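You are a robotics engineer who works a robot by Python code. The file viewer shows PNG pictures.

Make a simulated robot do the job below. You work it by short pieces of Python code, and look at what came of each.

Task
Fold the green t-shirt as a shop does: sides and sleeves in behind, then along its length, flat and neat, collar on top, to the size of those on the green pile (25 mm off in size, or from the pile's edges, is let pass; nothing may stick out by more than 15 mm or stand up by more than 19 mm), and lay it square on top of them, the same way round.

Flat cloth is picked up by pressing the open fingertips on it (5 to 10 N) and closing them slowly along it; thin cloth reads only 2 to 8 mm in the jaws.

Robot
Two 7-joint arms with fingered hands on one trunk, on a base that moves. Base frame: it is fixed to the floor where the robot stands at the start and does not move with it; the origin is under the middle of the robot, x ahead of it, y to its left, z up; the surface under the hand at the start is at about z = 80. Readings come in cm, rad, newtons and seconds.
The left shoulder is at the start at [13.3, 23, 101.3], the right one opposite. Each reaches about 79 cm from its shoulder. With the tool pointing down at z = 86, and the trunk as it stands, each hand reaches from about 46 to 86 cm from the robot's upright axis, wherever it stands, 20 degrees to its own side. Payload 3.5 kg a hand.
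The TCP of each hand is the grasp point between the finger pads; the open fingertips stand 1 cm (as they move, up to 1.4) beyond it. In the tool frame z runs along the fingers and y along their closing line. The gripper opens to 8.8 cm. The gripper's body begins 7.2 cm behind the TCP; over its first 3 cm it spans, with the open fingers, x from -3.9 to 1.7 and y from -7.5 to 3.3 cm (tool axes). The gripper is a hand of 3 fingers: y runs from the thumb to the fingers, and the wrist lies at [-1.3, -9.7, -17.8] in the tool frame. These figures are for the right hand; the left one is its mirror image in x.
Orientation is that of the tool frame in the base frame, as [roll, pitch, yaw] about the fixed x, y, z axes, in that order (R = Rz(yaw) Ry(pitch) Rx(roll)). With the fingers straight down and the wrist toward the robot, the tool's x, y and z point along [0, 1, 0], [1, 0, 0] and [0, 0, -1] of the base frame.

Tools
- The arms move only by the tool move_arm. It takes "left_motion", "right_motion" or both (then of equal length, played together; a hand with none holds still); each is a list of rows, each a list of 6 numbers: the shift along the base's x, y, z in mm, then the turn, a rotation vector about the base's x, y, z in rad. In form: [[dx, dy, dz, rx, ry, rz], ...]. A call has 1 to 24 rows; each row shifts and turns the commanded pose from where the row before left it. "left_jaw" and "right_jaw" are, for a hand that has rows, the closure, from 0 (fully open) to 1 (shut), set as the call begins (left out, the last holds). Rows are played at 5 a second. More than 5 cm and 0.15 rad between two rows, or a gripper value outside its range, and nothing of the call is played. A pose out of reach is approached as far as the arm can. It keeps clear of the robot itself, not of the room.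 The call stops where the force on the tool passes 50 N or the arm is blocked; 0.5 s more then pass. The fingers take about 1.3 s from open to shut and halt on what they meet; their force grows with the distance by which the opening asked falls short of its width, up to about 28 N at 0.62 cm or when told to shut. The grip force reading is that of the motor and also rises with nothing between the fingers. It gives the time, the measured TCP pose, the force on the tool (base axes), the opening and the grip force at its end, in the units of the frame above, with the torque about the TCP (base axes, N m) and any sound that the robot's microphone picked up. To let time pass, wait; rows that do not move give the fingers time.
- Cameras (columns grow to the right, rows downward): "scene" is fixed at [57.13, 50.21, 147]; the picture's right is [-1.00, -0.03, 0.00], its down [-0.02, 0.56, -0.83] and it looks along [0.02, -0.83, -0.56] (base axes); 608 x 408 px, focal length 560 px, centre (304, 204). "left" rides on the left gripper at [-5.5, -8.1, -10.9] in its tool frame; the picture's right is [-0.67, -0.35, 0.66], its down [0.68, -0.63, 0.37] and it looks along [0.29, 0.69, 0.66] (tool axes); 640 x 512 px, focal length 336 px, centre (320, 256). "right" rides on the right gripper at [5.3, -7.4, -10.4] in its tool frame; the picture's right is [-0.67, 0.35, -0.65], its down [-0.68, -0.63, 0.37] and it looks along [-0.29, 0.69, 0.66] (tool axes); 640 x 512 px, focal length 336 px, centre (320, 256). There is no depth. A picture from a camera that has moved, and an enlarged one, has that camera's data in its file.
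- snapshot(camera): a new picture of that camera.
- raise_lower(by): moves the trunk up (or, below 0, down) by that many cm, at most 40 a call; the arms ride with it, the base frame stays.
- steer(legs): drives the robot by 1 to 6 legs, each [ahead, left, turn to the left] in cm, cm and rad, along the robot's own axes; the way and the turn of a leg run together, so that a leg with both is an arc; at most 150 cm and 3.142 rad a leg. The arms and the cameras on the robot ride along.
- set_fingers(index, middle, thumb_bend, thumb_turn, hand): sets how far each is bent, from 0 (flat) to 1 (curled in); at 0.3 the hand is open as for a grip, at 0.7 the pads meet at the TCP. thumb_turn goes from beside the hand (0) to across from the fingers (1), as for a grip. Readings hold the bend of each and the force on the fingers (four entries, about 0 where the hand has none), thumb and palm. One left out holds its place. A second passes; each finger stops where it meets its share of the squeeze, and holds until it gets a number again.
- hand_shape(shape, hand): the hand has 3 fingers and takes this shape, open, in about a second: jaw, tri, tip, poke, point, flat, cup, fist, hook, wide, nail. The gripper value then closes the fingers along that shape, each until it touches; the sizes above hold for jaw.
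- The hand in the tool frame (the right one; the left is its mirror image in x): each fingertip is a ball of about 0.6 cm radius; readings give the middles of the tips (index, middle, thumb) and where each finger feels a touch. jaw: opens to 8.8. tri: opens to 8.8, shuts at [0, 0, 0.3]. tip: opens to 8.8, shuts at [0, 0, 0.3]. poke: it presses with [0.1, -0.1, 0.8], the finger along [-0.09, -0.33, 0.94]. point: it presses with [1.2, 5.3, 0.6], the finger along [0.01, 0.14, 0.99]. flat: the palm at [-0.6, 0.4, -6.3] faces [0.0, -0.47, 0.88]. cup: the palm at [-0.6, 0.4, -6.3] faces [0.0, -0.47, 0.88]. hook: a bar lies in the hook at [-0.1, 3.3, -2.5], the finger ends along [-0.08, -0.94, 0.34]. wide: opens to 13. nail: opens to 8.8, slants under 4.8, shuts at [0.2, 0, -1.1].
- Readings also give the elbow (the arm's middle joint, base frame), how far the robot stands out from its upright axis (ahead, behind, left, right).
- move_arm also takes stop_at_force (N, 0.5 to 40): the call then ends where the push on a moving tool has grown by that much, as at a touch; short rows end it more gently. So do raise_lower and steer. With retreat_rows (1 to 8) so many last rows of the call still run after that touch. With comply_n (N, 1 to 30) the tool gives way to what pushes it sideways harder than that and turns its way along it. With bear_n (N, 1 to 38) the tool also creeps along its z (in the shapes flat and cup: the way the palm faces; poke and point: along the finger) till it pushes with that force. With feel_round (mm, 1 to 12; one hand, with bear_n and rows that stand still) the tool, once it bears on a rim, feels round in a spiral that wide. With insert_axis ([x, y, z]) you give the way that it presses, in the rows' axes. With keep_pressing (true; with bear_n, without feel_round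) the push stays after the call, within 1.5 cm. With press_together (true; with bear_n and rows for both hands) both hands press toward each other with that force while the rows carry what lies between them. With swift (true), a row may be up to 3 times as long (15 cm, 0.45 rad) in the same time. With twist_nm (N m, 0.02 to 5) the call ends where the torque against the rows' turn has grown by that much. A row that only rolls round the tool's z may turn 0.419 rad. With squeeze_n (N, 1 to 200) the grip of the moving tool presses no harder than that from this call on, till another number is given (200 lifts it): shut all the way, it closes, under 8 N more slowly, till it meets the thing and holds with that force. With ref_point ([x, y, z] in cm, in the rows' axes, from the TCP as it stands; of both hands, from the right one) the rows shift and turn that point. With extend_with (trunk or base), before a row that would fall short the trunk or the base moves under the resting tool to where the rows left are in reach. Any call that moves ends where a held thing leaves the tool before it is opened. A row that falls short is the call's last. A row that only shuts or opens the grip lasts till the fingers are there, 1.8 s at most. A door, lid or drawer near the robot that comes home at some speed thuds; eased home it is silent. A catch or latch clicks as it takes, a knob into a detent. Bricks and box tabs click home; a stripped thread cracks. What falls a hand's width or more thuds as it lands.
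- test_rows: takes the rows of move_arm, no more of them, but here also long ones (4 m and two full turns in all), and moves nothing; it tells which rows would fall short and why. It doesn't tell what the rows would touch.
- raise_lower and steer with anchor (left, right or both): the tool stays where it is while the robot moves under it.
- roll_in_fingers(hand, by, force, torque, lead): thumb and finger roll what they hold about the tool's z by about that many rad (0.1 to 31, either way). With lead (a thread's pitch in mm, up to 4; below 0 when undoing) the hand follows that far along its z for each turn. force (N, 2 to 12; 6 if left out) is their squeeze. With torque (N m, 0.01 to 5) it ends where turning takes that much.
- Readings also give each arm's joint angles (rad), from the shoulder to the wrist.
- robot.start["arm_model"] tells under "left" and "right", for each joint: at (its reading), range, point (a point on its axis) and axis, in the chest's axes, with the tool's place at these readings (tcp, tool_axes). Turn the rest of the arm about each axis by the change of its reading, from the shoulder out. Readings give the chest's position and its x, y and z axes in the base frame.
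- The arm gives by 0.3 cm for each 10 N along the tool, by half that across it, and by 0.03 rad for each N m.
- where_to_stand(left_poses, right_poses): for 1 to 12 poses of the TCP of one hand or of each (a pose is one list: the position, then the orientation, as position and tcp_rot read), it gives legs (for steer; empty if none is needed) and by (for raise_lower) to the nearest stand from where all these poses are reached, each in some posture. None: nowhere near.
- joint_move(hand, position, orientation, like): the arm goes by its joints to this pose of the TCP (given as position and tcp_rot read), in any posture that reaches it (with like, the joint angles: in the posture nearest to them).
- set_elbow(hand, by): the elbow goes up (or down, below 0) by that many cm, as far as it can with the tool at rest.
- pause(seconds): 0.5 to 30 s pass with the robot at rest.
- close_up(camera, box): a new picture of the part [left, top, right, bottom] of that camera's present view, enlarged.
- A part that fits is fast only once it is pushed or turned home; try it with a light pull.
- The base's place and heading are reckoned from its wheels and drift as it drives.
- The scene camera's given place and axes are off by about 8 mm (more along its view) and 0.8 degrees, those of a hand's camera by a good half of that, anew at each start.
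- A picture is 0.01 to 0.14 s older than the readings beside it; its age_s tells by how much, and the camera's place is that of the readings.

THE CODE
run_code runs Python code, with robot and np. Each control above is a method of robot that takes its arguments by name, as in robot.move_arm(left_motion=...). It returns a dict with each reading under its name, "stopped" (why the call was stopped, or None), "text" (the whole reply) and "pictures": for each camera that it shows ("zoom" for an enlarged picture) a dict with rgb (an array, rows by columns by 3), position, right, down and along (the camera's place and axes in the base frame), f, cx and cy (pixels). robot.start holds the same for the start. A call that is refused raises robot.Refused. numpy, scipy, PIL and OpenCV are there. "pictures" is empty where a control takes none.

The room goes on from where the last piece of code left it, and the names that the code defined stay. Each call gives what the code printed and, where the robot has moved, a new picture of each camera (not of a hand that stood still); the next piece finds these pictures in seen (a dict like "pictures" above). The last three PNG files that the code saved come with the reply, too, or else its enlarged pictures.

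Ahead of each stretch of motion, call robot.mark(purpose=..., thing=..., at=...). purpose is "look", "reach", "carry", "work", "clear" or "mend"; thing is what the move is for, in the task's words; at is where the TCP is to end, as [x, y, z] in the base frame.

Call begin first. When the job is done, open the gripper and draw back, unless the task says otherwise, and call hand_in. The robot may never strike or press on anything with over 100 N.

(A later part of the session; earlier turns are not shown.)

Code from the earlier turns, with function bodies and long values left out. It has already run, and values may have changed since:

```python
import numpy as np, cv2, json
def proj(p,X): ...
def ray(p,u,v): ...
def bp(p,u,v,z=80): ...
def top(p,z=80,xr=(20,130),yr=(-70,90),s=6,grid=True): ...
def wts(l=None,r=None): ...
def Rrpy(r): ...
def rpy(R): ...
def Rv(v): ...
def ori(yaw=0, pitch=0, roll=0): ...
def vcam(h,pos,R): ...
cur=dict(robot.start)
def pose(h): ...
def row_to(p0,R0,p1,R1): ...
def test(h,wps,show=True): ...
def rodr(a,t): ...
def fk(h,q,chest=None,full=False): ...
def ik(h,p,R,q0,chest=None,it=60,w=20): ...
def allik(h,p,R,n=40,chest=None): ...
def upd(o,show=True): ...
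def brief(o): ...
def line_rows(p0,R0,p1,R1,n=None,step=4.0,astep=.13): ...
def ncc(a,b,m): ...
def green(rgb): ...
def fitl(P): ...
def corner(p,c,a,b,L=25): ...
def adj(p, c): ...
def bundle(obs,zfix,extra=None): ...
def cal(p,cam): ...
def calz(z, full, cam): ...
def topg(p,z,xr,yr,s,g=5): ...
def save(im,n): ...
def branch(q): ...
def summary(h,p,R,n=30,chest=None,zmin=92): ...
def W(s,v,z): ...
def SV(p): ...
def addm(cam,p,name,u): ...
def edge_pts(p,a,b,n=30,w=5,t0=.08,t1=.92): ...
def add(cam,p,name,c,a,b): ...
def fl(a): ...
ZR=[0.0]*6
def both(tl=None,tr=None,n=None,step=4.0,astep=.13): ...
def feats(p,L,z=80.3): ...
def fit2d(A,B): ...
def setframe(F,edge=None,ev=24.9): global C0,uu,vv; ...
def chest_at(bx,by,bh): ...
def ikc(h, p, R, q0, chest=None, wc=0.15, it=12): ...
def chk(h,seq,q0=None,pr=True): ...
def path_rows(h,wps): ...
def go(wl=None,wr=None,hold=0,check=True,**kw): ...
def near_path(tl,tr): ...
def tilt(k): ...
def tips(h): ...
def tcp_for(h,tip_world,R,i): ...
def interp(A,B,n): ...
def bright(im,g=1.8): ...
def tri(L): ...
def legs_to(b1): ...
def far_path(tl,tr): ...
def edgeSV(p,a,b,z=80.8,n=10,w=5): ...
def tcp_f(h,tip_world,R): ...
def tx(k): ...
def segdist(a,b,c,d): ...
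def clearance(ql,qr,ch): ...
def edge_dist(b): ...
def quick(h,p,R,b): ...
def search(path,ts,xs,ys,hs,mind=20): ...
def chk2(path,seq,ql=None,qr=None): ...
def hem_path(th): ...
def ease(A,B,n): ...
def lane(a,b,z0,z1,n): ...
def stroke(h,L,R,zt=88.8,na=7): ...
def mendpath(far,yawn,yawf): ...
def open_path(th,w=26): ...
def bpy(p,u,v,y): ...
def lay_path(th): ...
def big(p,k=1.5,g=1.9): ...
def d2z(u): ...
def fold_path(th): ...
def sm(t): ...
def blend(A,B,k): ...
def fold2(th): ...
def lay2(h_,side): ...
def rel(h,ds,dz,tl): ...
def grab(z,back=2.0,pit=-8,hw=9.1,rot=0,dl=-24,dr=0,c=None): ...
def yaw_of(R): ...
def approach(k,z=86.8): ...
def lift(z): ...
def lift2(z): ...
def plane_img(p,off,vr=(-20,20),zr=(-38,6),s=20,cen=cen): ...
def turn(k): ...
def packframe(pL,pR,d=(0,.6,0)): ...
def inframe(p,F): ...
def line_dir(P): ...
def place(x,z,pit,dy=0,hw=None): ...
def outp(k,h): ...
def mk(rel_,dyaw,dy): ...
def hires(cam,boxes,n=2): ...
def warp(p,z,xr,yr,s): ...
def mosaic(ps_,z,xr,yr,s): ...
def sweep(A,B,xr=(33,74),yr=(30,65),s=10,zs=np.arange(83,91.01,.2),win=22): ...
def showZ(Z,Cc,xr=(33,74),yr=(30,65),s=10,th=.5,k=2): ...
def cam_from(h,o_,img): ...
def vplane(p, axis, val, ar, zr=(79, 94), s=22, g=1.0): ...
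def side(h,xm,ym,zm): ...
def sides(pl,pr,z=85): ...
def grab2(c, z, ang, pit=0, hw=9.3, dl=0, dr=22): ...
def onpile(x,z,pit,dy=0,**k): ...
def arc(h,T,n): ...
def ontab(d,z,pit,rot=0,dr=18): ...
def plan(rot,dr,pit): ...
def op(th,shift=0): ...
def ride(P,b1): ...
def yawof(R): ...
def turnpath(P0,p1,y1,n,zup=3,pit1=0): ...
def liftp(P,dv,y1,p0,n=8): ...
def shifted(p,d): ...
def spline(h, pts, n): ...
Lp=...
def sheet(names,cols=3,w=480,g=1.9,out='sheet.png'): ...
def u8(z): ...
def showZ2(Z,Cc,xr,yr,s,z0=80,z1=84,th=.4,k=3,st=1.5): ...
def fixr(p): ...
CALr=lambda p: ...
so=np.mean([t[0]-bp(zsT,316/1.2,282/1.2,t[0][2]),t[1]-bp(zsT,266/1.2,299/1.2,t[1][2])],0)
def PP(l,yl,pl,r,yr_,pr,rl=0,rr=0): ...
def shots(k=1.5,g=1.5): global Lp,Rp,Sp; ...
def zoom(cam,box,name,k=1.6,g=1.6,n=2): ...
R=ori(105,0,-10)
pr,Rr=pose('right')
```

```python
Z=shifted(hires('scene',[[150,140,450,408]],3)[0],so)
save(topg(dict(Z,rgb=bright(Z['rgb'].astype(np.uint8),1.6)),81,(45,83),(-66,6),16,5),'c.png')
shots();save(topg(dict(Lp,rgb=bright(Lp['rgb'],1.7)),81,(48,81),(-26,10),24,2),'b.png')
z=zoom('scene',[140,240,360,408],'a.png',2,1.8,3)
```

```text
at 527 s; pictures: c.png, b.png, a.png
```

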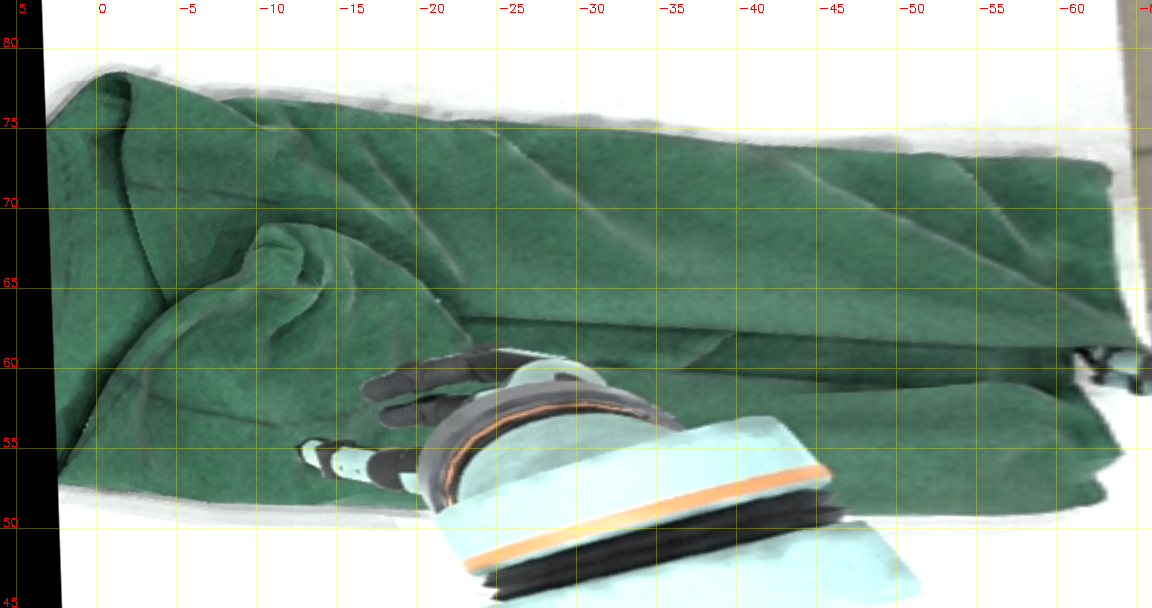

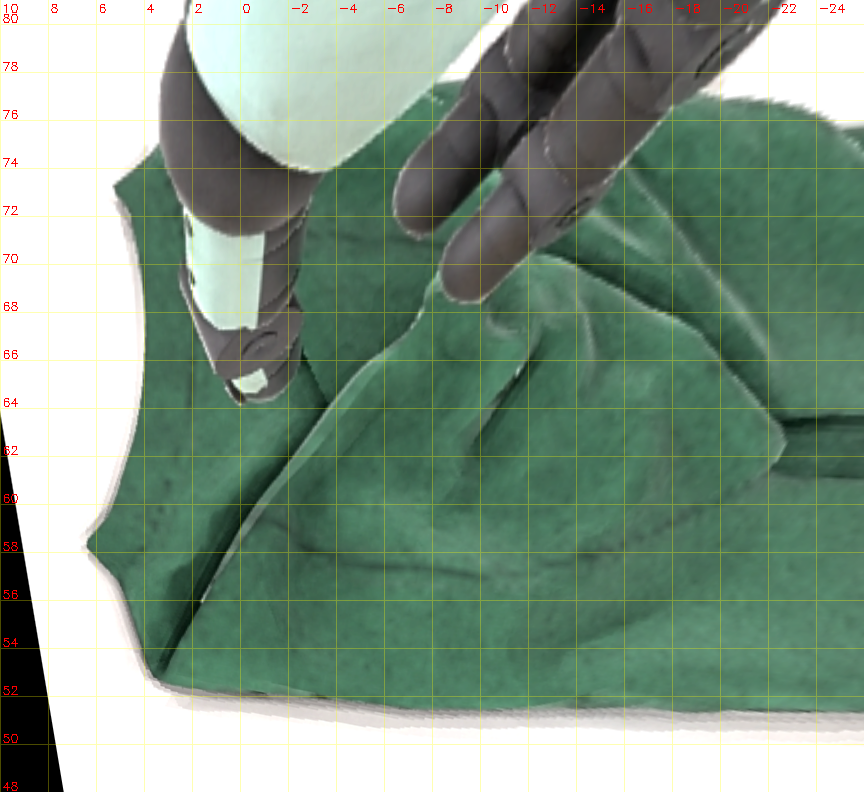

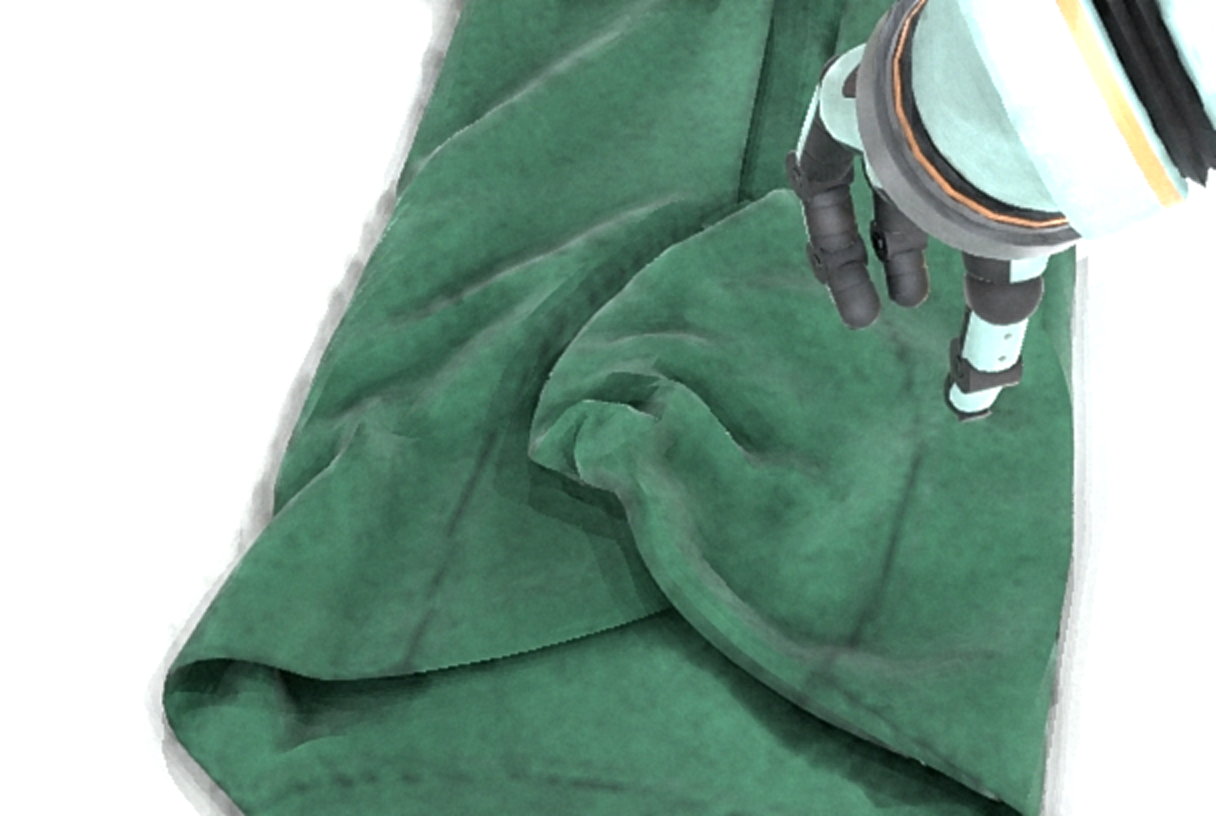

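```python
R=ori(108,0,-10)
go(None,spline('right',[((62.2,-60.4,82.6),R),((63.0,-59.9,82.1),R)],5))
robot.mark(purpose='clear',thing='far hem corner of the green t-shirt',at=[61,-60,89])
pr,Rr=pose('right')
wr=[(pr+[.05,-.2,0],Rr),(pr+[.15,-.5,0],Rr),(pr+[.25,-.8,.2],Rr)]+spline('right',[(pr+[.2,-1.1,2],Rr),((60.5,-60.5,88),ori(92,0,-4))],7)
go(None,wr,right_jaw=.66)
Z=shifted(hires('scene',[[150,140,450,408]],3)[0],so)
save(topg(dict(Z,rgb=bright(Z['rgb'].astype(np.uint8),1.6)),81,(45,83),(-66,6),16,5),'c.png')
zr=zoom('right',[80,190,480,510],'a.png',1.6,2.0,3);z=zoom('scene',[235,148,355,228],'b.png',2,1.9,3)
```

```text
t 528.5 stopped None base [-0.36, -30.3, 0.049]
  left [55.87, 0.04, 97.09] [-3.138, -0.003, 0.555] F [-0.2, -1.6, 0.2] gap 2.81 grip 0.1 q [0.96, 0.923, -0.258, 1.457, 2.039, -1.836, -0.026]
  right [62.97, -59.98, 82.08] [-3.14, 0.178, -2.827] F [1.2, 0.8, -1.4] gap 0.0 grip 13.8 q [1.316, 0.651, -0.728, 0.187, 2.388, -1.936, -1.58]
right hand would fall short: row 3 (row 3: the arm is stretched; short by 0.5 cm and 0.0 rad; another posture of the arm reaches the last pose; with extend_with the robot looks for a place from which the rows are in reach)
right fingertips at the last pose, as now bent (base frame): [[59.9, -60.3, 87.7], [61.6, -60.3, 87.7], [60.5, -61.3, 87.6]]
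Traceback (most recent call last):
  File "code284", line 7, in <module>
    go(None,wr,right_jaw=.66)
    ~~^^^^^^^^^^^^^^^^^^^^^^^
  File "code28", line 14, in go
    if 'fall short' in t: print(t);raise RuntimeError('reach')
                                   ^^^^^^^^^^^^^^^^^^^^^^^^^^^
RuntimeError: reach
at 529 s; pictures: scene, right
```

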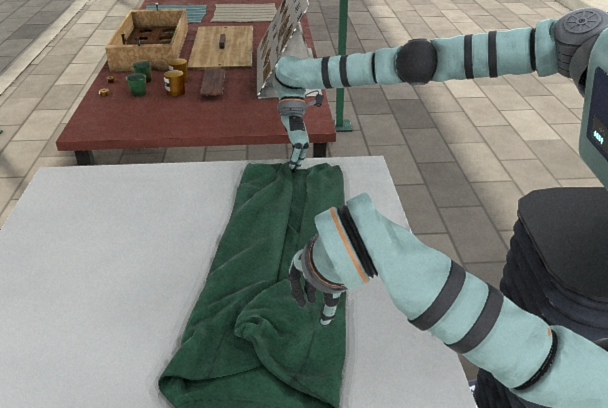

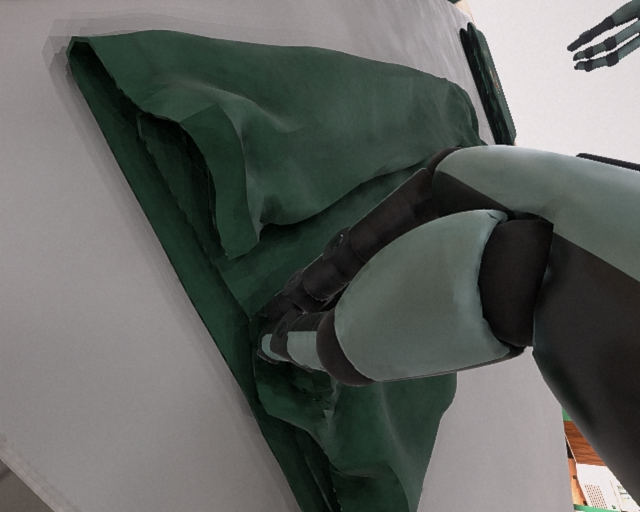

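```python
pr,Rr=pose('right')
wr=[(pr+[0,-.2,0],ori(107,0,-10)),(pr+[0,-.5,0],ori(106,0,-10)),(pr+[0,-.8,.2],ori(105,0,-10))]+spline('right',[(pr+[-.1,-1.1,2],ori(102,0,-9)),((60.5,-60.5,88),ori(90,0,-4))],7)
go(None,wr,right_jaw=.66)
Z=shifted(hires('scene',[[150,140,450,408]],3)[0],so)
save(topg(dict(Z,rgb=bright(Z['rgb'].astype(np.uint8),1.6)),81,(45,83),(-66,6),16,5),'c.png')
zr=zoom('right',[80,190,480,510],'a.png',1.6,2.0,3);z=zoom('scene',[235,148,355,228],'b.png',2,1.9,3)
```

```text
t 530.9 stopped None base [-0.36, -30.3, 0.049]
  left [55.85, 0.02, 97.1] [-3.138, -0.004, 0.557] F [0.7, -2.6, 0.2] gap 2.81 grip 0.1 q [0.962, 0.925, -0.258, 1.457, 2.04, -1.838, -0.026]
  right [60.41, -60.5, 88.04] [3.14, 0.068, 3.14] F [2.0, 1.2, -2.2] gap 3.0 grip 0.1 q [1.124, 1.018, -0.785, 0.974, 2.449, -1.684, -0.97]
at 531 s; pictures: scene, right, c.png, a.png, b.png
```

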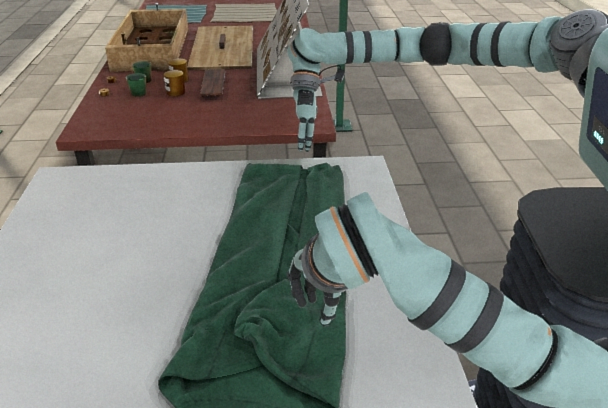

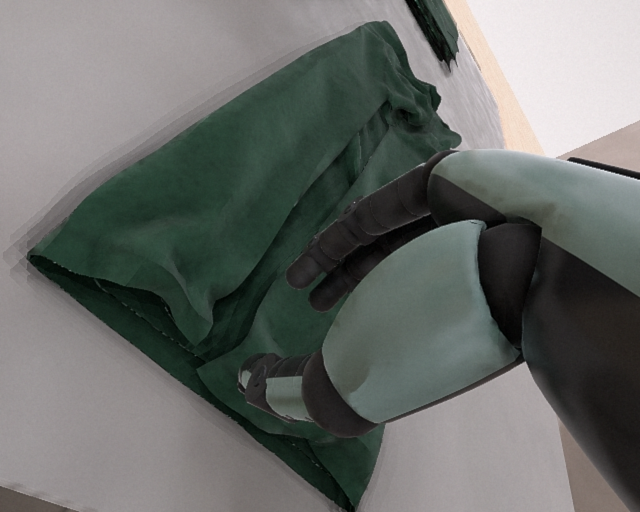

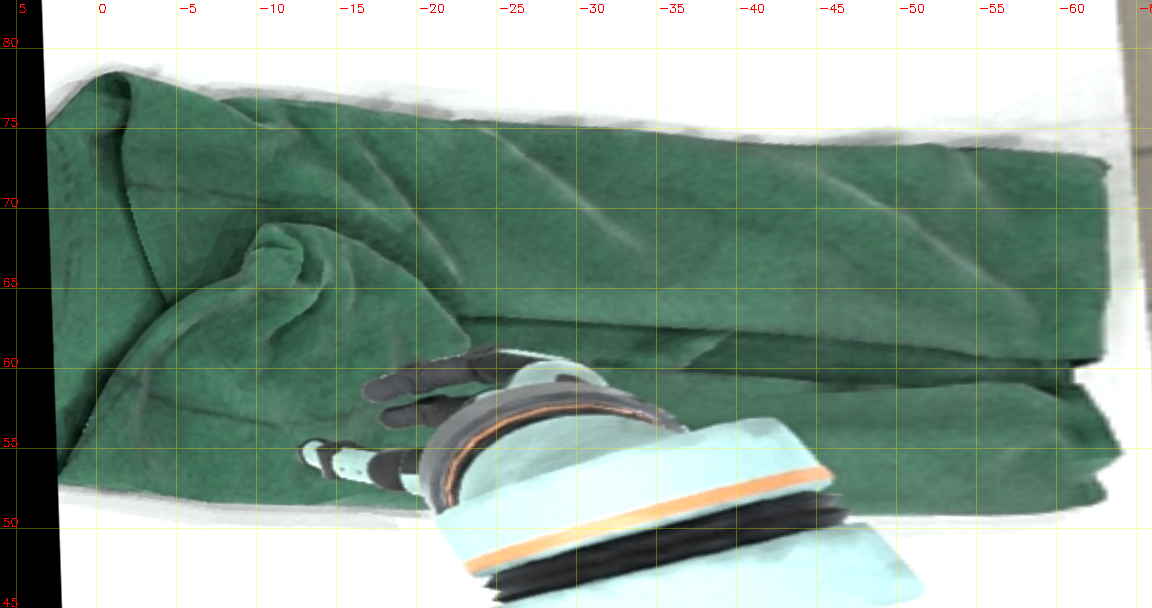

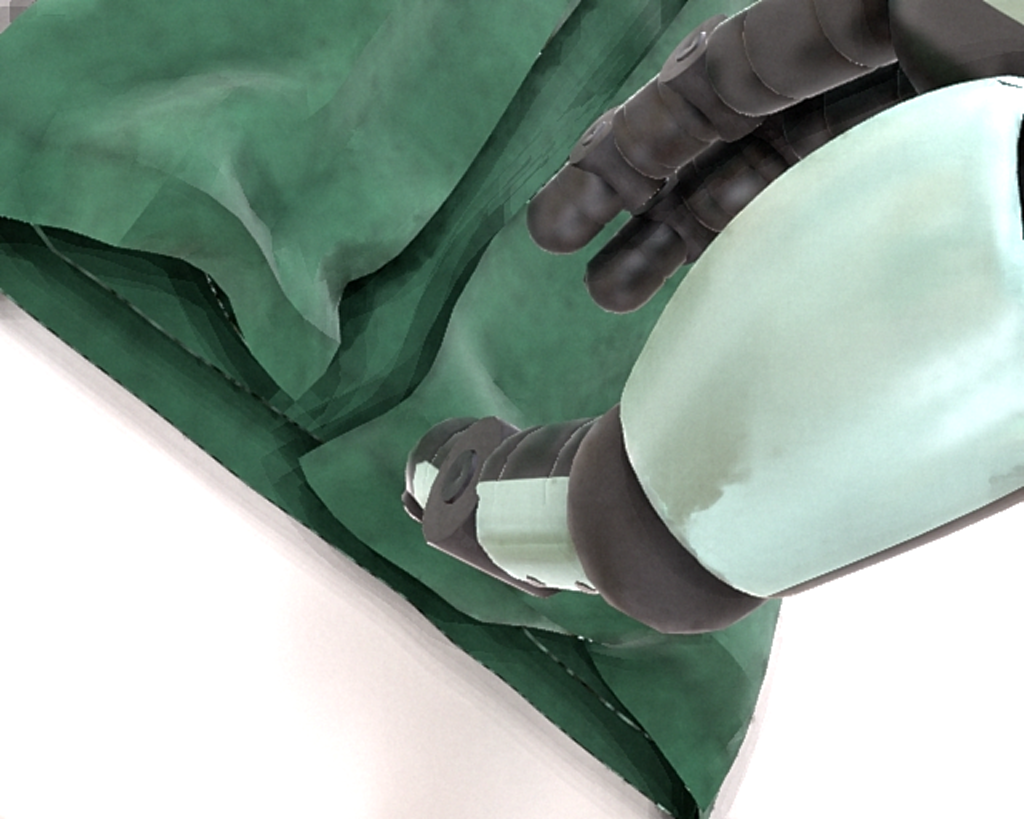

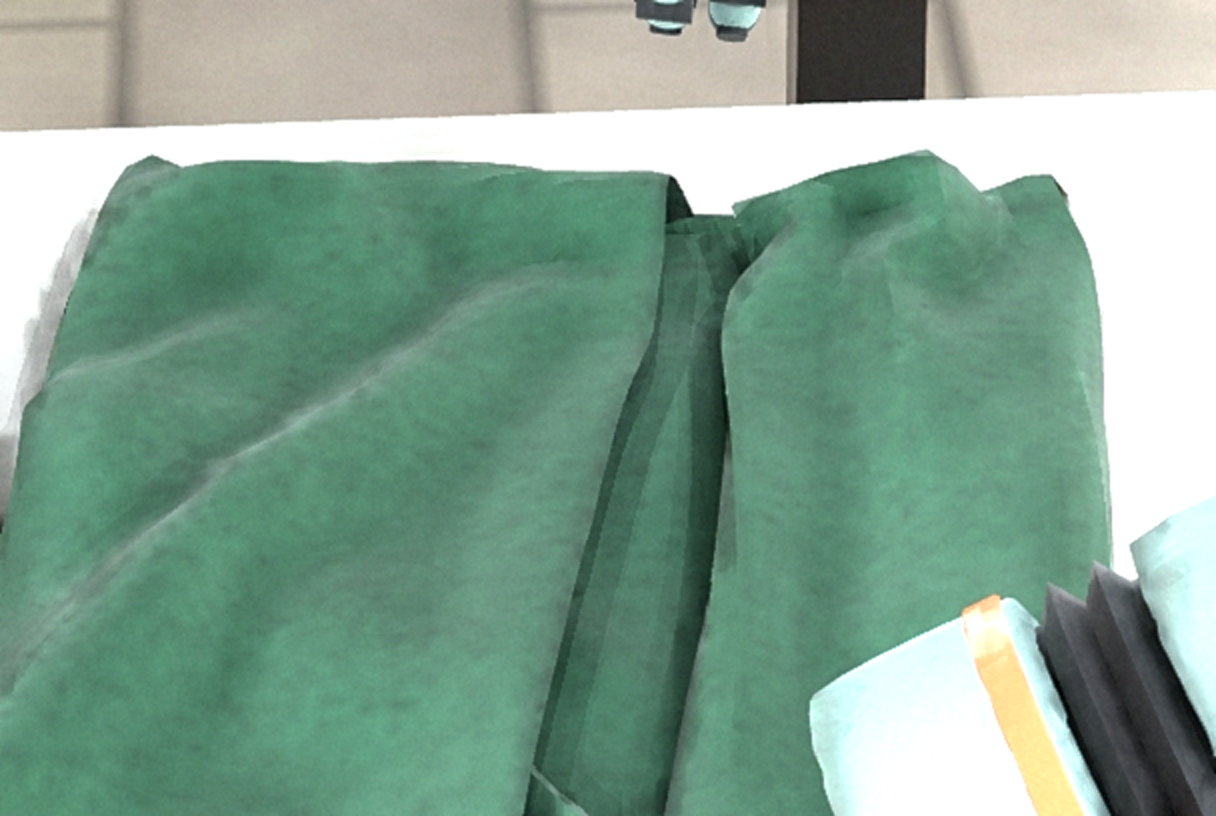

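```python
shots()
print([bp(Rp,*c,80.7).round(1) for c in [(28,256),(354,511),(95,288),(325,470)]])
def Rx(a): return Rv([np.radians(a),0,0])
AXd=87.8
def hemP(u,zz,k,tilt=0,sp=0,N=(54.8,-59.6),F=(71.6,-59.8)):
    a=np.radians(AXd);f=np.array([np.cos(a),np.sin(a),0]);l=np.array([-f[1],f[0],0]);T=Rv(l*np.radians(tilt))
    return dict(right=(np.r_[N,zz]+f*u+l*sp,T@ori(50+(AXd-50)*k)),left=(np.r_[F,zz]+f*u-l*sp,T@ori(-50+(AXd-180+50)*k)))
print(hemP(0,83,1,28)['right'][1][:,2])
for b0,b1 in [((13,-50,-.3),(11,-19,-.3)),((15,-48,-.4),(13,-17,-.4))]:
    print(edge_dist(b0),edge_dist(b1))
    seq=[(hemP(-1,86,0),b0),(hemP(0,81.3,0),b0),(hemP(1,88,.5),b0),(hemP(5,97,1),b0),(hemP(11,103.3,1),b0),(hemP(42,103.3,1),b1),(hemP(50,97,1,10),b1),(hemP(57,89,1,20),b1),(hemP(60,83,1,28),b1)]
    chk2(None,seq)
```

```text
[array([ 52.4, -61.9,  80.7]), array([ 74.3, -62.1,  80.7]), array([ 55. , -61.3,  80.7]), array([ 71. , -61.3,  80.7])]
[-0.01802198 -0.46912552 -0.88294759]
27.1945 25.9915
 [ 13.  -50.   -0.3] L err 0.0 m 0.92 [ 1.   0.5 -0.6  1.5  1.2 -1.5  0.7] ez 97 | R err 0.0 m 0.56 [ 1.2  0.7 -1.2  2.   1.4 -1.2  0.6] ez 103 | clear 17
 [ 13.  -50.   -0.3] L err 0.0 m 0.94 [ 0.9  0.5 -0.7  1.5  1.1 -1.3  0.7] ez 95 | R err 0.0 m 0.63 [ 1.1  0.6 -1.2  1.9  1.2 -1.1  0.6] ez 100 | clear 17
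 [ 13.  -50.   -0.3] L err 0.0 m 1.03 [ 1.1  0.7 -0.7  1.5  1.5 -1.4  0.2] ez 100 | R err 0.0 m 0.67 [ 1.3  0.7 -1.2  1.8  1.7 -1.1  0.2] ez 105 | clear 17
 [ 13.  -50.   -0.3] L err 0.0 m 0.81 [ 1.2  0.8 -0.6  1.4  2.1 -1.6 -0.1] ez 106 | R err 0.0 m 0.75 [ 1.5  0.6 -1.1  1.7  2.1 -1.4 -0.1] ez 110 | clear 17
 [ 13.  -50.   -0.3] L err 0.0 m 0.60 [ 1.3  0.9 -0.6  1.5  2.3 -1.8 -0. ] ez 109 | R err 0.0 m 0.70 [ 1.7  0.4 -1.   1.6  2.2 -1.4  0.1] ez 113 | clear 17
 [ 11.  -19.   -0.3] L err 0.0 m 0.61 [ 1.3  0.9 -0.5  1.3  2.2 -1.9 -0.1] ez 109 | R err 0.0 m 0.68 [ 1.7  0.3 -1.   1.4  2.2 -1.5 -0. ] ez 113 | clear 17
 [ 11.  -19.   -0.3] L err 0.0 m 0.56 [ 1.   0.9 -0.3  1.3  2.3 -1.8 -0.4] ez 103 | R err 0.0 m 0.42 [ 1.8  0.  -1.1  1.1  2.1 -1.5 -0. ] ez 113 | clear 17
 [ 11.  -19.   -0.3] L err 0.0 m 0.51 [ 0.7  0.8 -0.   1.1  2.4 -1.9 -0.7] ez 98 | R err 1.2 m 0.03 [ 2.  -0.4 -1.6  0.5  2.4 -1.3 -0.3] ez 113 | clear 17
 [ 11.  -19.   -0.3] L err 0.0 m 0.52 [ 0.7  0.7  0.2  0.8  2.3 -2.1 -0.9] ez 95 | R err 5.3 m 0.03 [ 1.8 -0.4 -1.6  0.7  2.1 -1.2 -0.2] ez 110 | clear 16
24.9985 23.7955
 [ 15.  -48.   -0.4] L err 0.0 m 0.82 [ 0.9  0.6 -0.6  1.7  1.2 -1.5  0.9] ez 96 | R err 0.0 m 0.57 [ 1.2  0.7 -1.2  1.9  1.4 -1.1  0.6] ez 103 | clear 17
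 [ 15.  -48.   -0.4] L err 0.0 m 0.86 [ 0.9  0.6 -0.7  1.7  1.1 -1.4  0.8] ez 95 | R err 0.0 m 0.64 [ 1.1  0.6 -1.2  1.9  1.3 -1.1  0.5] ez 100 | clear 17
 [ 15.  -48.   -0.4] L err 0.0 m 0.86 [ 1.   0.8 -0.7  1.7  1.5 -1.4  0.4] ez 100 | R err 0.0 m 0.68 [ 1.3  0.6 -1.2  1.8  1.7 -1.1  0.1] ez 105 | clear 17
 [ 15.  -48.   -0.4] L err 0.0 m 0.83 [ 1.1  0.9 -0.6  1.6  2.  -1.6  0. ] ez 105 | R err 0.0 m 0.72 [ 1.5  0.5 -1.1  1.7  2.1 -1.4 -0.1] ez 110 | clear 17
 [ 15.  -48.   -0.4] L err 0.0 m 0.61 [ 1.1  1.1 -0.5  1.7  2.3 -1.7  0. ] ez 109 | R err 0.0 m 0.67 [ 1.7  0.4 -1.   1.6  2.2 -1.5  0. ] ez 113 | clear 17
 [ 13.  -17.   -0.4] L err 0.0 m 0.61 [ 1.2  1.  -0.5  1.5  2.3 -1.8 -0. ] ez 109 | R err 0.0 m 0.65 [ 1.7  0.3 -1.   1.4  2.2 -1.5 -0.1] ez 113 | clear 17
 [ 13.  -17.   -0.4] L err 0.0 m 0.56 [ 0.8  1.1 -0.2  1.5  2.3 -1.7 -0.3] ez 103 | R err 0.0 m 0.39 [ 1.8 -0.  -1.1  1.1  2.1 -1.5 -0. ] ez 113 | clear 17
 [ 13.  -17.   -0.4] L err 0.0 m 0.49 [ 0.5  0.9  0.1  1.4  2.4 -1.8 -0.7] ez 97 | R err 1.0 m 0.03 [ 2.  -0.4 -1.6  0.6  2.4 -1.3 -0.3] ez 114 | clear 17
 [ 13.  -17.   -0.4] L err 0.0 m 0.46 [ 0.5  0.8  0.3  1.1  2.4 -1.9 -0.8] ez 93 | R err 7.6 m 0.03 [ 1.7 -0.4 -1.3  0.7  1.8 -1.3 -0.1] ez 108 | clear 16
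at 531 s; pictures: none, as the robot has not moved
```

```python
a=np.radians(AXd);fA=np.array([np.cos(a),np.sin(a),0])
def seqfor(b0,u0=10,u1=44,h=21.5):
    b1=(b0[0]+fA[0]*(u1-u0),b0[1]+fA[1]*(u1-u0),b0[2])
    return [(hemP(-1,86,0),b0),(hemP(0,81.3,0),b0),(hemP(1,88,.5),b0),(hemP(5,97,1),b0),(hemP(u0,81.3+h,1),b0),(hemP(u1,81.3+h,1),b1),(hemP(51,97,1,10),b1),(hemP(57,89,1,20),b1),(hemP(60,83,1,28),b1),(hemP(63,90,1,15),b1)],b1
for b0 in [(11,-41,-.2),(10,-40,-.28)]:
    s_,b1=seqfor(b0);print(edge_dist(b0),edge_dist(b1));chk2(None,s_)
```

```text
28.2575 23.459421685299198
 [ 11.  -41.   -0.2] L err 0.0 m 0.56 [ 1.3  0.2 -0.8  0.9  1.1 -1.2  0.5] ez 102 | R err 0.0 m 0.53 [ 1.1  1.  -1.1  2.   1.5 -1.   0.3] ez 105 | clear 17
 [ 11.  -41.   -0.2] L err 0.0 m 0.57 [ 1.3  0.2 -0.9  0.9  1.1 -1.1  0.5] ez 100 | R err 0.0 m 0.59 [ 1.   1.  -1.1  1.9  1.4 -1.   0.3] ez 102 | clear 17
 [ 11.  -41.   -0.2] L err 0.0 m 0.65 [ 1.4  0.2 -0.8  0.9  1.5 -1.3  0. ] ez 104 | R err 0.0 m 0.63 [ 1.2  1.  -1.   1.9  1.9 -1.1 -0.1] ez 106 | clear 17
 [ 11.  -41.   -0.2] L err 0.0 m 0.73 [ 1.5  0.3 -0.7  0.8  1.9 -1.6 -0.3] ez 108 | R err 0.0 m 0.62 [ 1.4  0.9 -0.9  1.8  2.2 -1.4 -0.2] ez 109 | clear 17
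 [ 11.  -41.   -0.2] L err 0.0 m 0.82 [ 1.5  0.5 -0.6  1.   2.  -1.8 -0.1] ez 110 | R err 0.0 m 0.59 [ 1.5  0.8 -0.9  1.7  2.3 -1.5 -0. ] ez 112 | clear 17
 [12.31 -7.03 -0.2 ] L err 0.0 m 0.82 [ 1.5  0.5 -0.6  1.   2.  -1.8 -0.1] ez 110 | R err 0.0 m 0.60 [ 1.5  0.7 -0.9  1.7  2.3 -1.6 -0. ] ez 111 | clear 17
 [12.31 -7.03 -0.2 ] L err 0.0 m 0.79 [ 1.2  0.6 -0.5  1.2  2.1 -1.7 -0.3] ez 103 | R err 0.0 m 0.78 [ 1.6  0.5 -1.1  1.6  2.1 -1.6  0.1] ez 111 | clear 17
 [12.31 -7.03 -0.2 ] L err 0.0 m 0.73 [ 0.9  0.6 -0.3  1.2  2.1 -1.6 -0.6] ez 97 | R err 0.0 m 0.60 [ 1.6  0.2 -1.2  1.3  1.9 -1.6  0.1] ez 108 | clear 17
 [12.31 -7.03 -0.2 ] L err 0.0 m 0.68 [ 0.8  0.5 -0.1  1.   2.2 -1.7 -0.9] ez 94 | R err 0.0 m 0.36 [ 1.6 -0.  -1.3  1.   1.9 -1.6  0.1] ez 106 | clear 17
 [12.31 -7.03 -0.2 ] L err 0.0 m 0.69 [ 0.9  0.7 -0.2  1.2  2.2 -1.8 -0.6] ez 98 | R err 0.0 m 0.46 [ 1.6  0.1 -1.2  1.2  1.9 -1.5  0.1] ez 109 | clear 17
29.1495 24.3514216852992
 [ 10.   -40.    -0.28] L err 0.0 m 0.63 [ 1.3  0.2 -0.7  1.   1.1 -1.3  0.6] ez 101 | R err 0.0 m 0.66 [ 1.1  0.9 -1.1  1.9  1.6 -1.1  0.2] ez 105 | clear 17
 [ 10.   -40.    -0.28] L err 0.0 m 0.64 [ 1.2  0.2 -0.8  0.9  1.1 -1.1  0.5] ez 100 | R err 0.0 m 0.72 [ 1.1  0.8 -1.1  1.8  1.5 -1.   0.2] ez 101 | clear 17
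 [ 10.   -40.    -0.28] L err 0.0 m 0.72 [ 1.3  0.3 -0.7  0.9  1.5 -1.3  0.1] ez 103 | R err 0.0 m 0.77 [ 1.2  0.9 -1.   1.7  1.9 -1.2 -0.2] ez 105 | clear 17
 [ 10.   -40.    -0.28] L err 0.0 m 0.82 [ 1.4  0.4 -0.6  0.9  1.9 -1.6 -0.2] ez 108 | R err 0.0 m 0.59 [ 1.4  0.7 -0.9  1.6  2.3 -1.5 -0.3] ez 109 | clear 17
 [ 10.   -40.    -0.28] L err 0.0 m 0.82 [ 1.5  0.6 -0.6  1.   2.  -1.8 -0.1] ez 110 | R err 0.0 m 0.57 [ 1.5  0.6 -0.9  1.6  2.3 -1.6 -0.1] ez 111 | clear 17
 [11.31 -6.03 -0.28] L err 0.0 m 0.82 [ 1.5  0.6 -0.6  1.   2.  -1.8 -0.1] ez 110 | R err 0.0 m 0.58 [ 1.5  0.6 -0.9  1.6  2.3 -1.6 -0.1] ez 111 | clear 17
 [11.31 -6.03 -0.28] L err 0.0 m 0.79 [ 1.1  0.7 -0.4  1.2  2.1 -1.7 -0.3] ez 103 | R err 0.0 m 0.76 [ 1.6  0.4 -1.   1.5  2.1 -1.6  0. ] ez 110 | clear 17
 [11.31 -6.03 -0.28] L err 0.0 m 0.73 [ 0.9  0.7 -0.2  1.2  2.1 -1.6 -0.6] ez 97 | R err 0.0 m 0.49 [ 1.6  0.1 -1.2  1.2  1.9 -1.6  0. ] ez 108 | clear 17
 [11.31 -6.03 -0.28] L err 0.0 m 0.67 [ 0.8  0.6 -0.1  1.   2.2 -1.7 -0.9] ez 94 | R err 0.0 m 0.25 [ 1.6 -0.2 -1.3  0.8  1.9 -1.6 -0.1] ez 107 | clear 17
 [11.31 -6.03 -0.28] L err 0.0 m 0.68 [ 0.8  0.8 -0.2  1.2  2.2 -1.8 -0.6] ez 98 | R err 0.0 m 0.36 [ 1.7 -0.  -1.2  1.   2.  -1.5 -0.1] ez 110 | clear 17
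at 531 s; pictures: none, as the robot has not moved
```

```python
print(cur['stands out'])
robot.mark(purpose='reach',thing='hem corners of the green t-shirt',at=[54.8,-59.6,86])
o=upd(robot.steer(legs=legs_to((10,-40,-.22)),anchor='right'))
print(o['text'][:400])
```

```text
[64.0, 25.0, 51.0, 51.0]
t 534.3 stopped None base [10.47, -39.95, -0.22]
  left [72.66, -25.84, 97.06] [-3.138, -0.002, 0.286] F [0.0, -2.7, 0.1] gap 2.81 grip 0.0 q [0.96, 0.925, -0.258, 1.459, 2.04, -1.838, -0.026]
  right [60.8, -60.66, 88.02] [-3.142, 0.066, 3.136] F [0.6, -0.3, -2.5] gap 3.0 grip 0.0 q [1.211, 0.775, -0.925, 1.419, 2.201, -1.473, -0.651]
time_s: 534.3
left_position: [72.66, -25.84, 97.06]
left_tcp_rot: [-3.138, -0.002, 0.286]
left_force: [0.0, -2.7, 0.1]
left_moment: [0.39, -0.18, 0.05]
left_finger_gap: 2.81
left_grip_force: 0.0
left_shape: jaw
left_bend: [0.57, 0.57, 0.57, 1.0]
left_finger forces: [0.0, 0.0, 0.1, 0.0, 0.0, 0.0]
left_fingertips: [[-0.52, 2.05, 0.3], [0.95, 1.95, 0.34], [0.07, -2.1, 0.2]]
left_joint angles: [0.96,
at 534 s; pictures: scene, right, left
```

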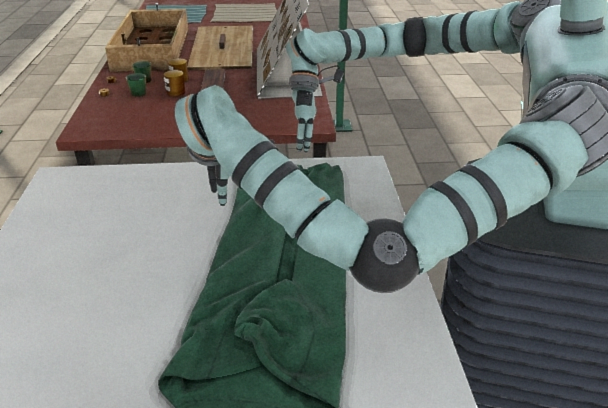

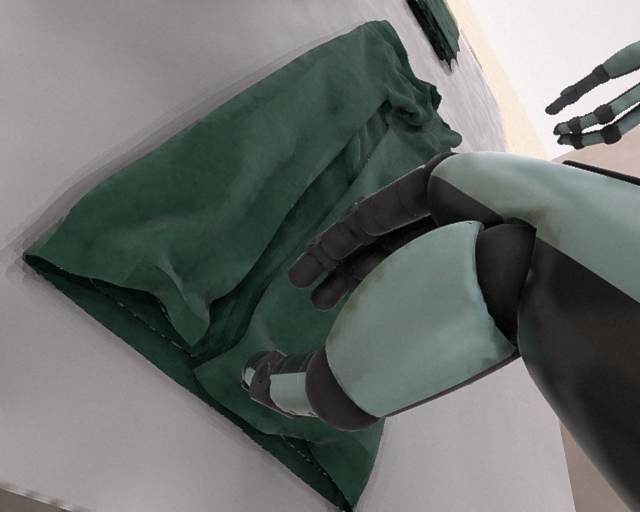

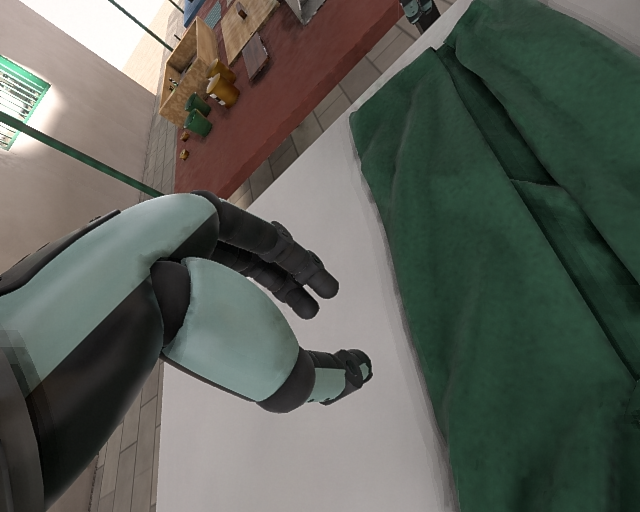

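```python
shots();N0=bp(Rp,24,256,80.7);F0=bp(Rp,350,511,80.7);print(N0,F0,bp(Lp,350,115,81.2))
dN=np.array([np.cos(np.radians(50)),np.sin(np.radians(50)),0]);dF=np.array([np.cos(np.radians(128)),np.sin(np.radians(128)),0])
pN=N0+1.9*dN;pF=F0+1.9*dF;pN[2]=pF[2]=85.5
wr=spline('right',[((57,-60.5,87.5),ori(68,2)),(pN,ori(50,4))],14)
wl=spline('left',[((73,-45,93),ori(-60,0)),((73.3,-57,88),ori(-54,-3)),(pF,ori(-52,-4))],14)
go(wl,wr,left_jaw=.36,right_jaw=.36)
zr=zoom('right',[120,200,460,472],'a.png',1.6,1.7,3);zl=zoom('left',[180,200,520,472],'b.png',1.6,1.7,3)
print(tips('right'),tips('left'))
def ov(p,h,zz=80.8,r=7,s=44):
    c=pose(h)[0];xr=(round(c[0])-r,round(c[0])+r);yr=(round(c[1])-r,round(c[1])+r)
    im=topg(dict(p,rgb=bright(p['rgb'].astype(np.uint8),1.7)),zz,xr,yr,s,1)
    for t in tips(h): cv2.circle(im,(int((yr[1]-t[1])*s),int((xr[1]-t[0])*s)),int(.6*s),(255,0,255),2)
    return im
save(np.hstack([ov(zl,'left'),ov(zr,'right')]),'c.png')
```

```text
[ 52.5641552  -62.32013789  80.7       ] [ 74.28155211 -62.61006173  80.7       ] [ 74.05820294 -62.35101264  81.2       ]
t 538.2 stopped None base [10.46, -39.94, -0.219]
  left [73.09, -61.18, 85.58] [-3.07, -0.005, 0.665] F [0.2, -1.1, 0.6] gap 5.53 grip 0.1 q [1.433, 0.047, -0.665, 0.59, 1.161, -1.21, 0.304]
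  right [53.81, -60.95, 85.49] [3.072, -0.003, 2.444] F [0.4, 0.8, -1.5] gap 5.64 grip 0.1 q [0.96, 1.038, -0.942, 1.993, 1.511, -0.991, 0.246]
[[ 55.68533306 -58.02723781  85.40062937]
 [ 56.69011368 -58.89908878  85.43515165]
 [ 51.59849632 -63.6016337   84.97863887]] [[ 74.8133896  -64.10183939  84.93557556]
 [ 75.91982723 -63.29215096  84.87900345]
 [ 70.90621106 -58.41162893  85.62227834]]
at 538 s; pictures: scene, right, left, a.png, b.png, c.png
```

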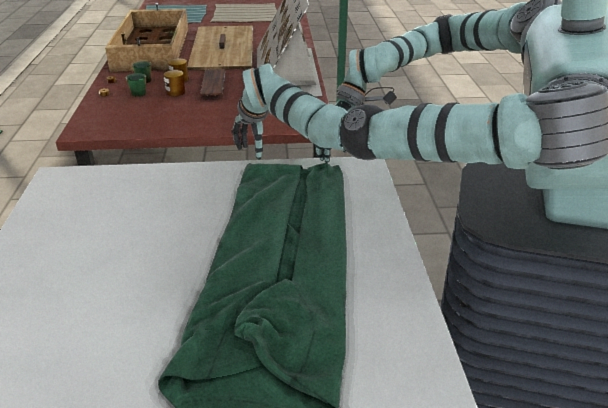

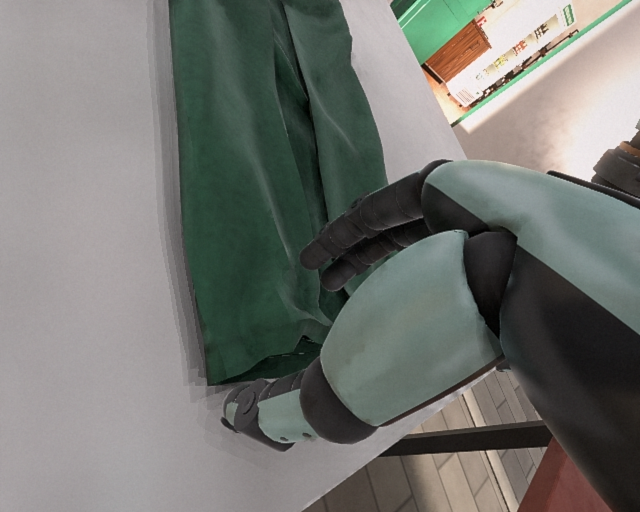

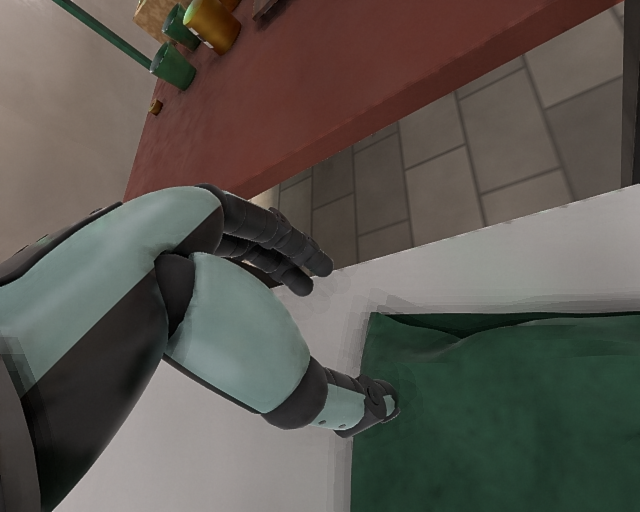

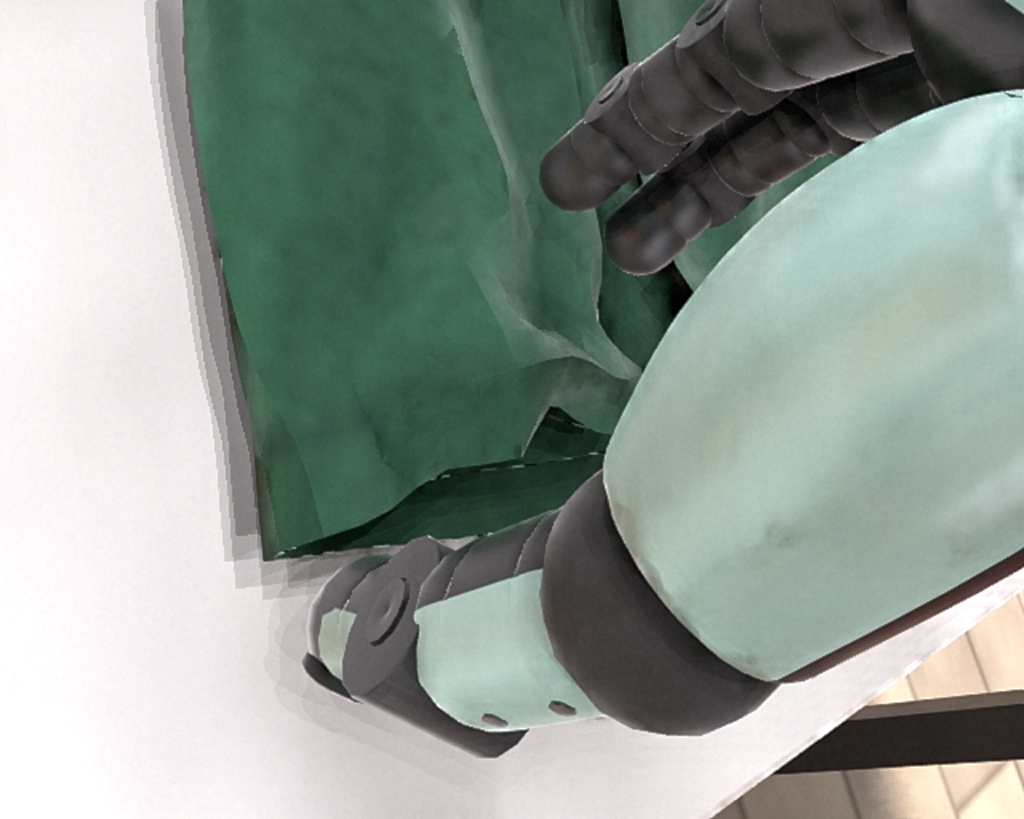

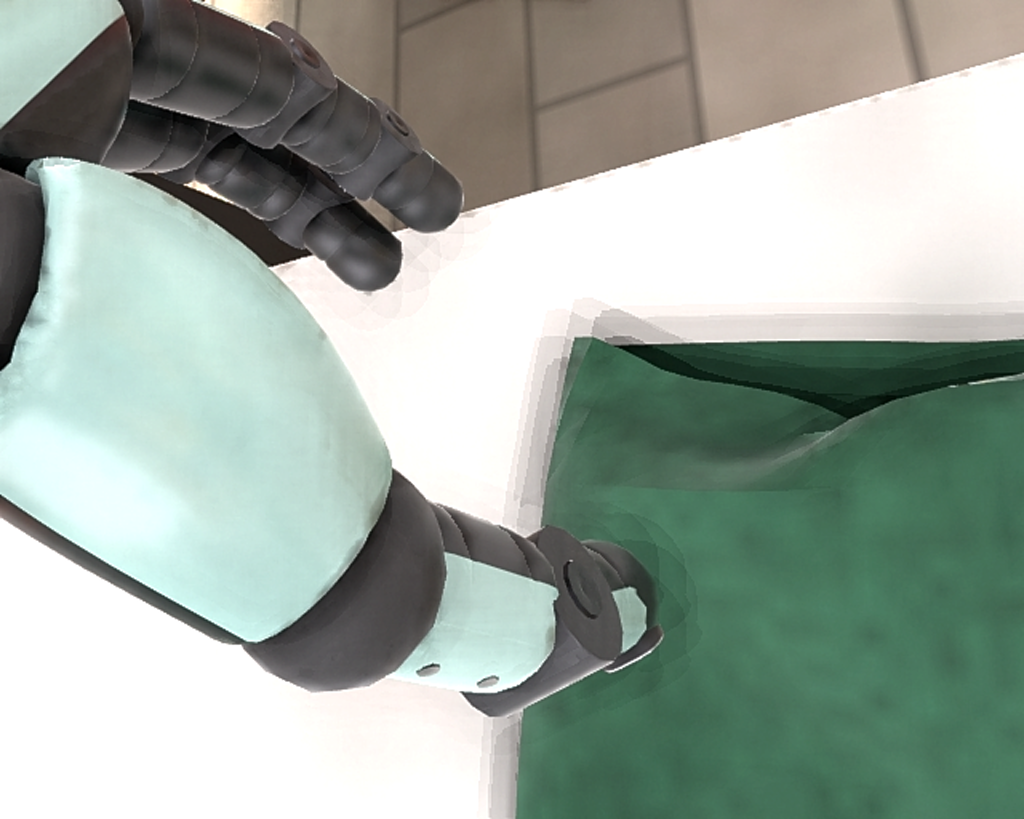

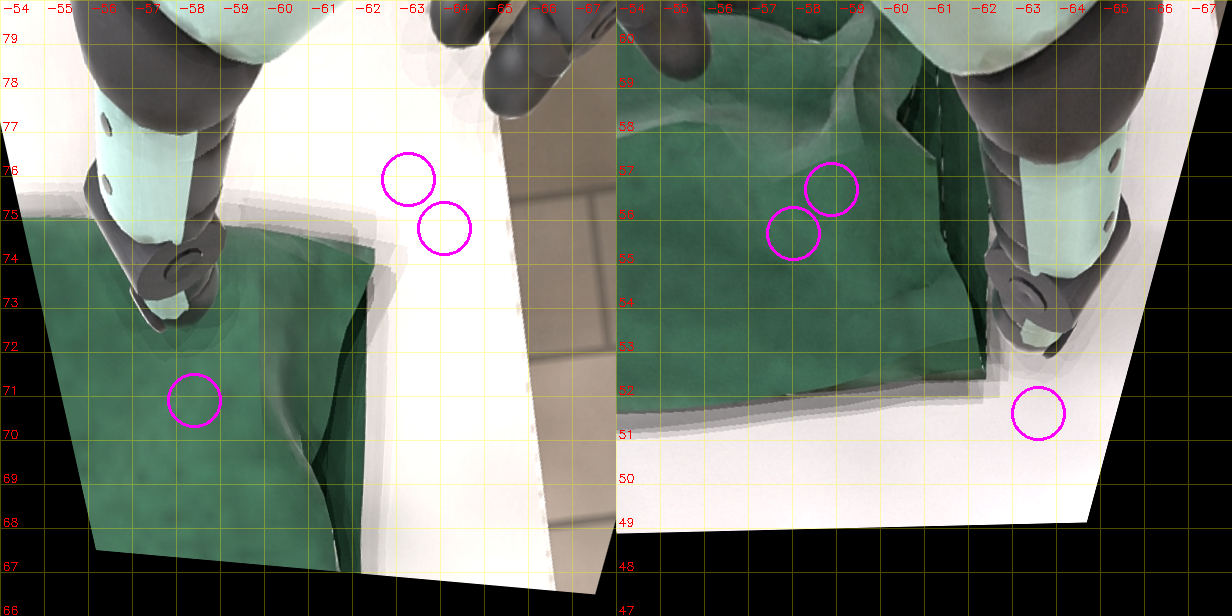

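```python
pr,_=pose('right');pl,_=pose('left')
wr=spline('right',[(np.r_[pr[:2]+[.05,.1],81.35],ori(50,3))],5)
wl=spline('left',[(np.r_[pl[:2]+[-.15,.15],81.4],ori(-52,-2.3))],5)
go(wl,wr)
upd(robot.move_arm(left_motion=[ZR]*4,right_motion=[ZR]*4,bear_n=6))
print(tips('right'),tips('left'),cur['left_finger forces'],cur['right_finger forces'])
zr=zoom('right',[120,200,460,472],'a.png',1.6,1.7,3);zl=zoom('left',[180,200,520,472],'b.png',1.6,1.7,3)
```

```text
t 539.8 stopped None base [10.46, -39.94, -0.219]
  left [72.83, -61.08, 81.38] [-3.1, 0.003, 0.663] F [1.0, -1.7, -0.2] gap 5.55 grip 0.0 q [1.374, 0.021, -0.679, 0.534, 1.115, -1.065, 0.22]
  right [53.8, -60.87, 81.45] [3.089, 0.003, 2.445] F [1.0, 0.3, 1.5] gap 5.66 grip 0.0 q [0.906, 0.981, -0.977, 1.929, 1.428, -0.955, 0.201]
t 541.0 stopped None base [10.46, -39.94, -0.219]
  left [72.86, -61.06, 81.11] [-3.101, 0.003, 0.665] F [1.1, -1.4, 5.5] gap 5.53 grip 0.0 q [1.381, 0.012, -0.675, 0.501, 1.117, -1.044, 0.195]
  right [53.81, -60.83, 81.31] [3.086, 0.003, 2.445] F [1.4, 0.7, 4.3] gap 5.66 grip 0.0 q [0.902, 0.977, -0.977, 1.922, 1.426, -0.946, 0.192]
[[ 55.68190649 -57.90703865  81.16977503]
 [ 56.61317625 -58.74171795  81.22122501]
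 [ 51.59901516 -63.4909504   80.8470864 ]] [[ 74.5908761  -63.99920999  80.5737048 ]
 [ 75.67532521 -63.17784615  80.6387552 ]
 [ 70.67645521 -58.29192307  81.0430502 ]] [0.1, 2.6, 0.0, 0.0, 0.0, 0.1] [0.0, 0.0, 0.0, 0.0, 0.1, 0.0]
at 541 s; pictures: scene, right, left, a.png, b.png
```

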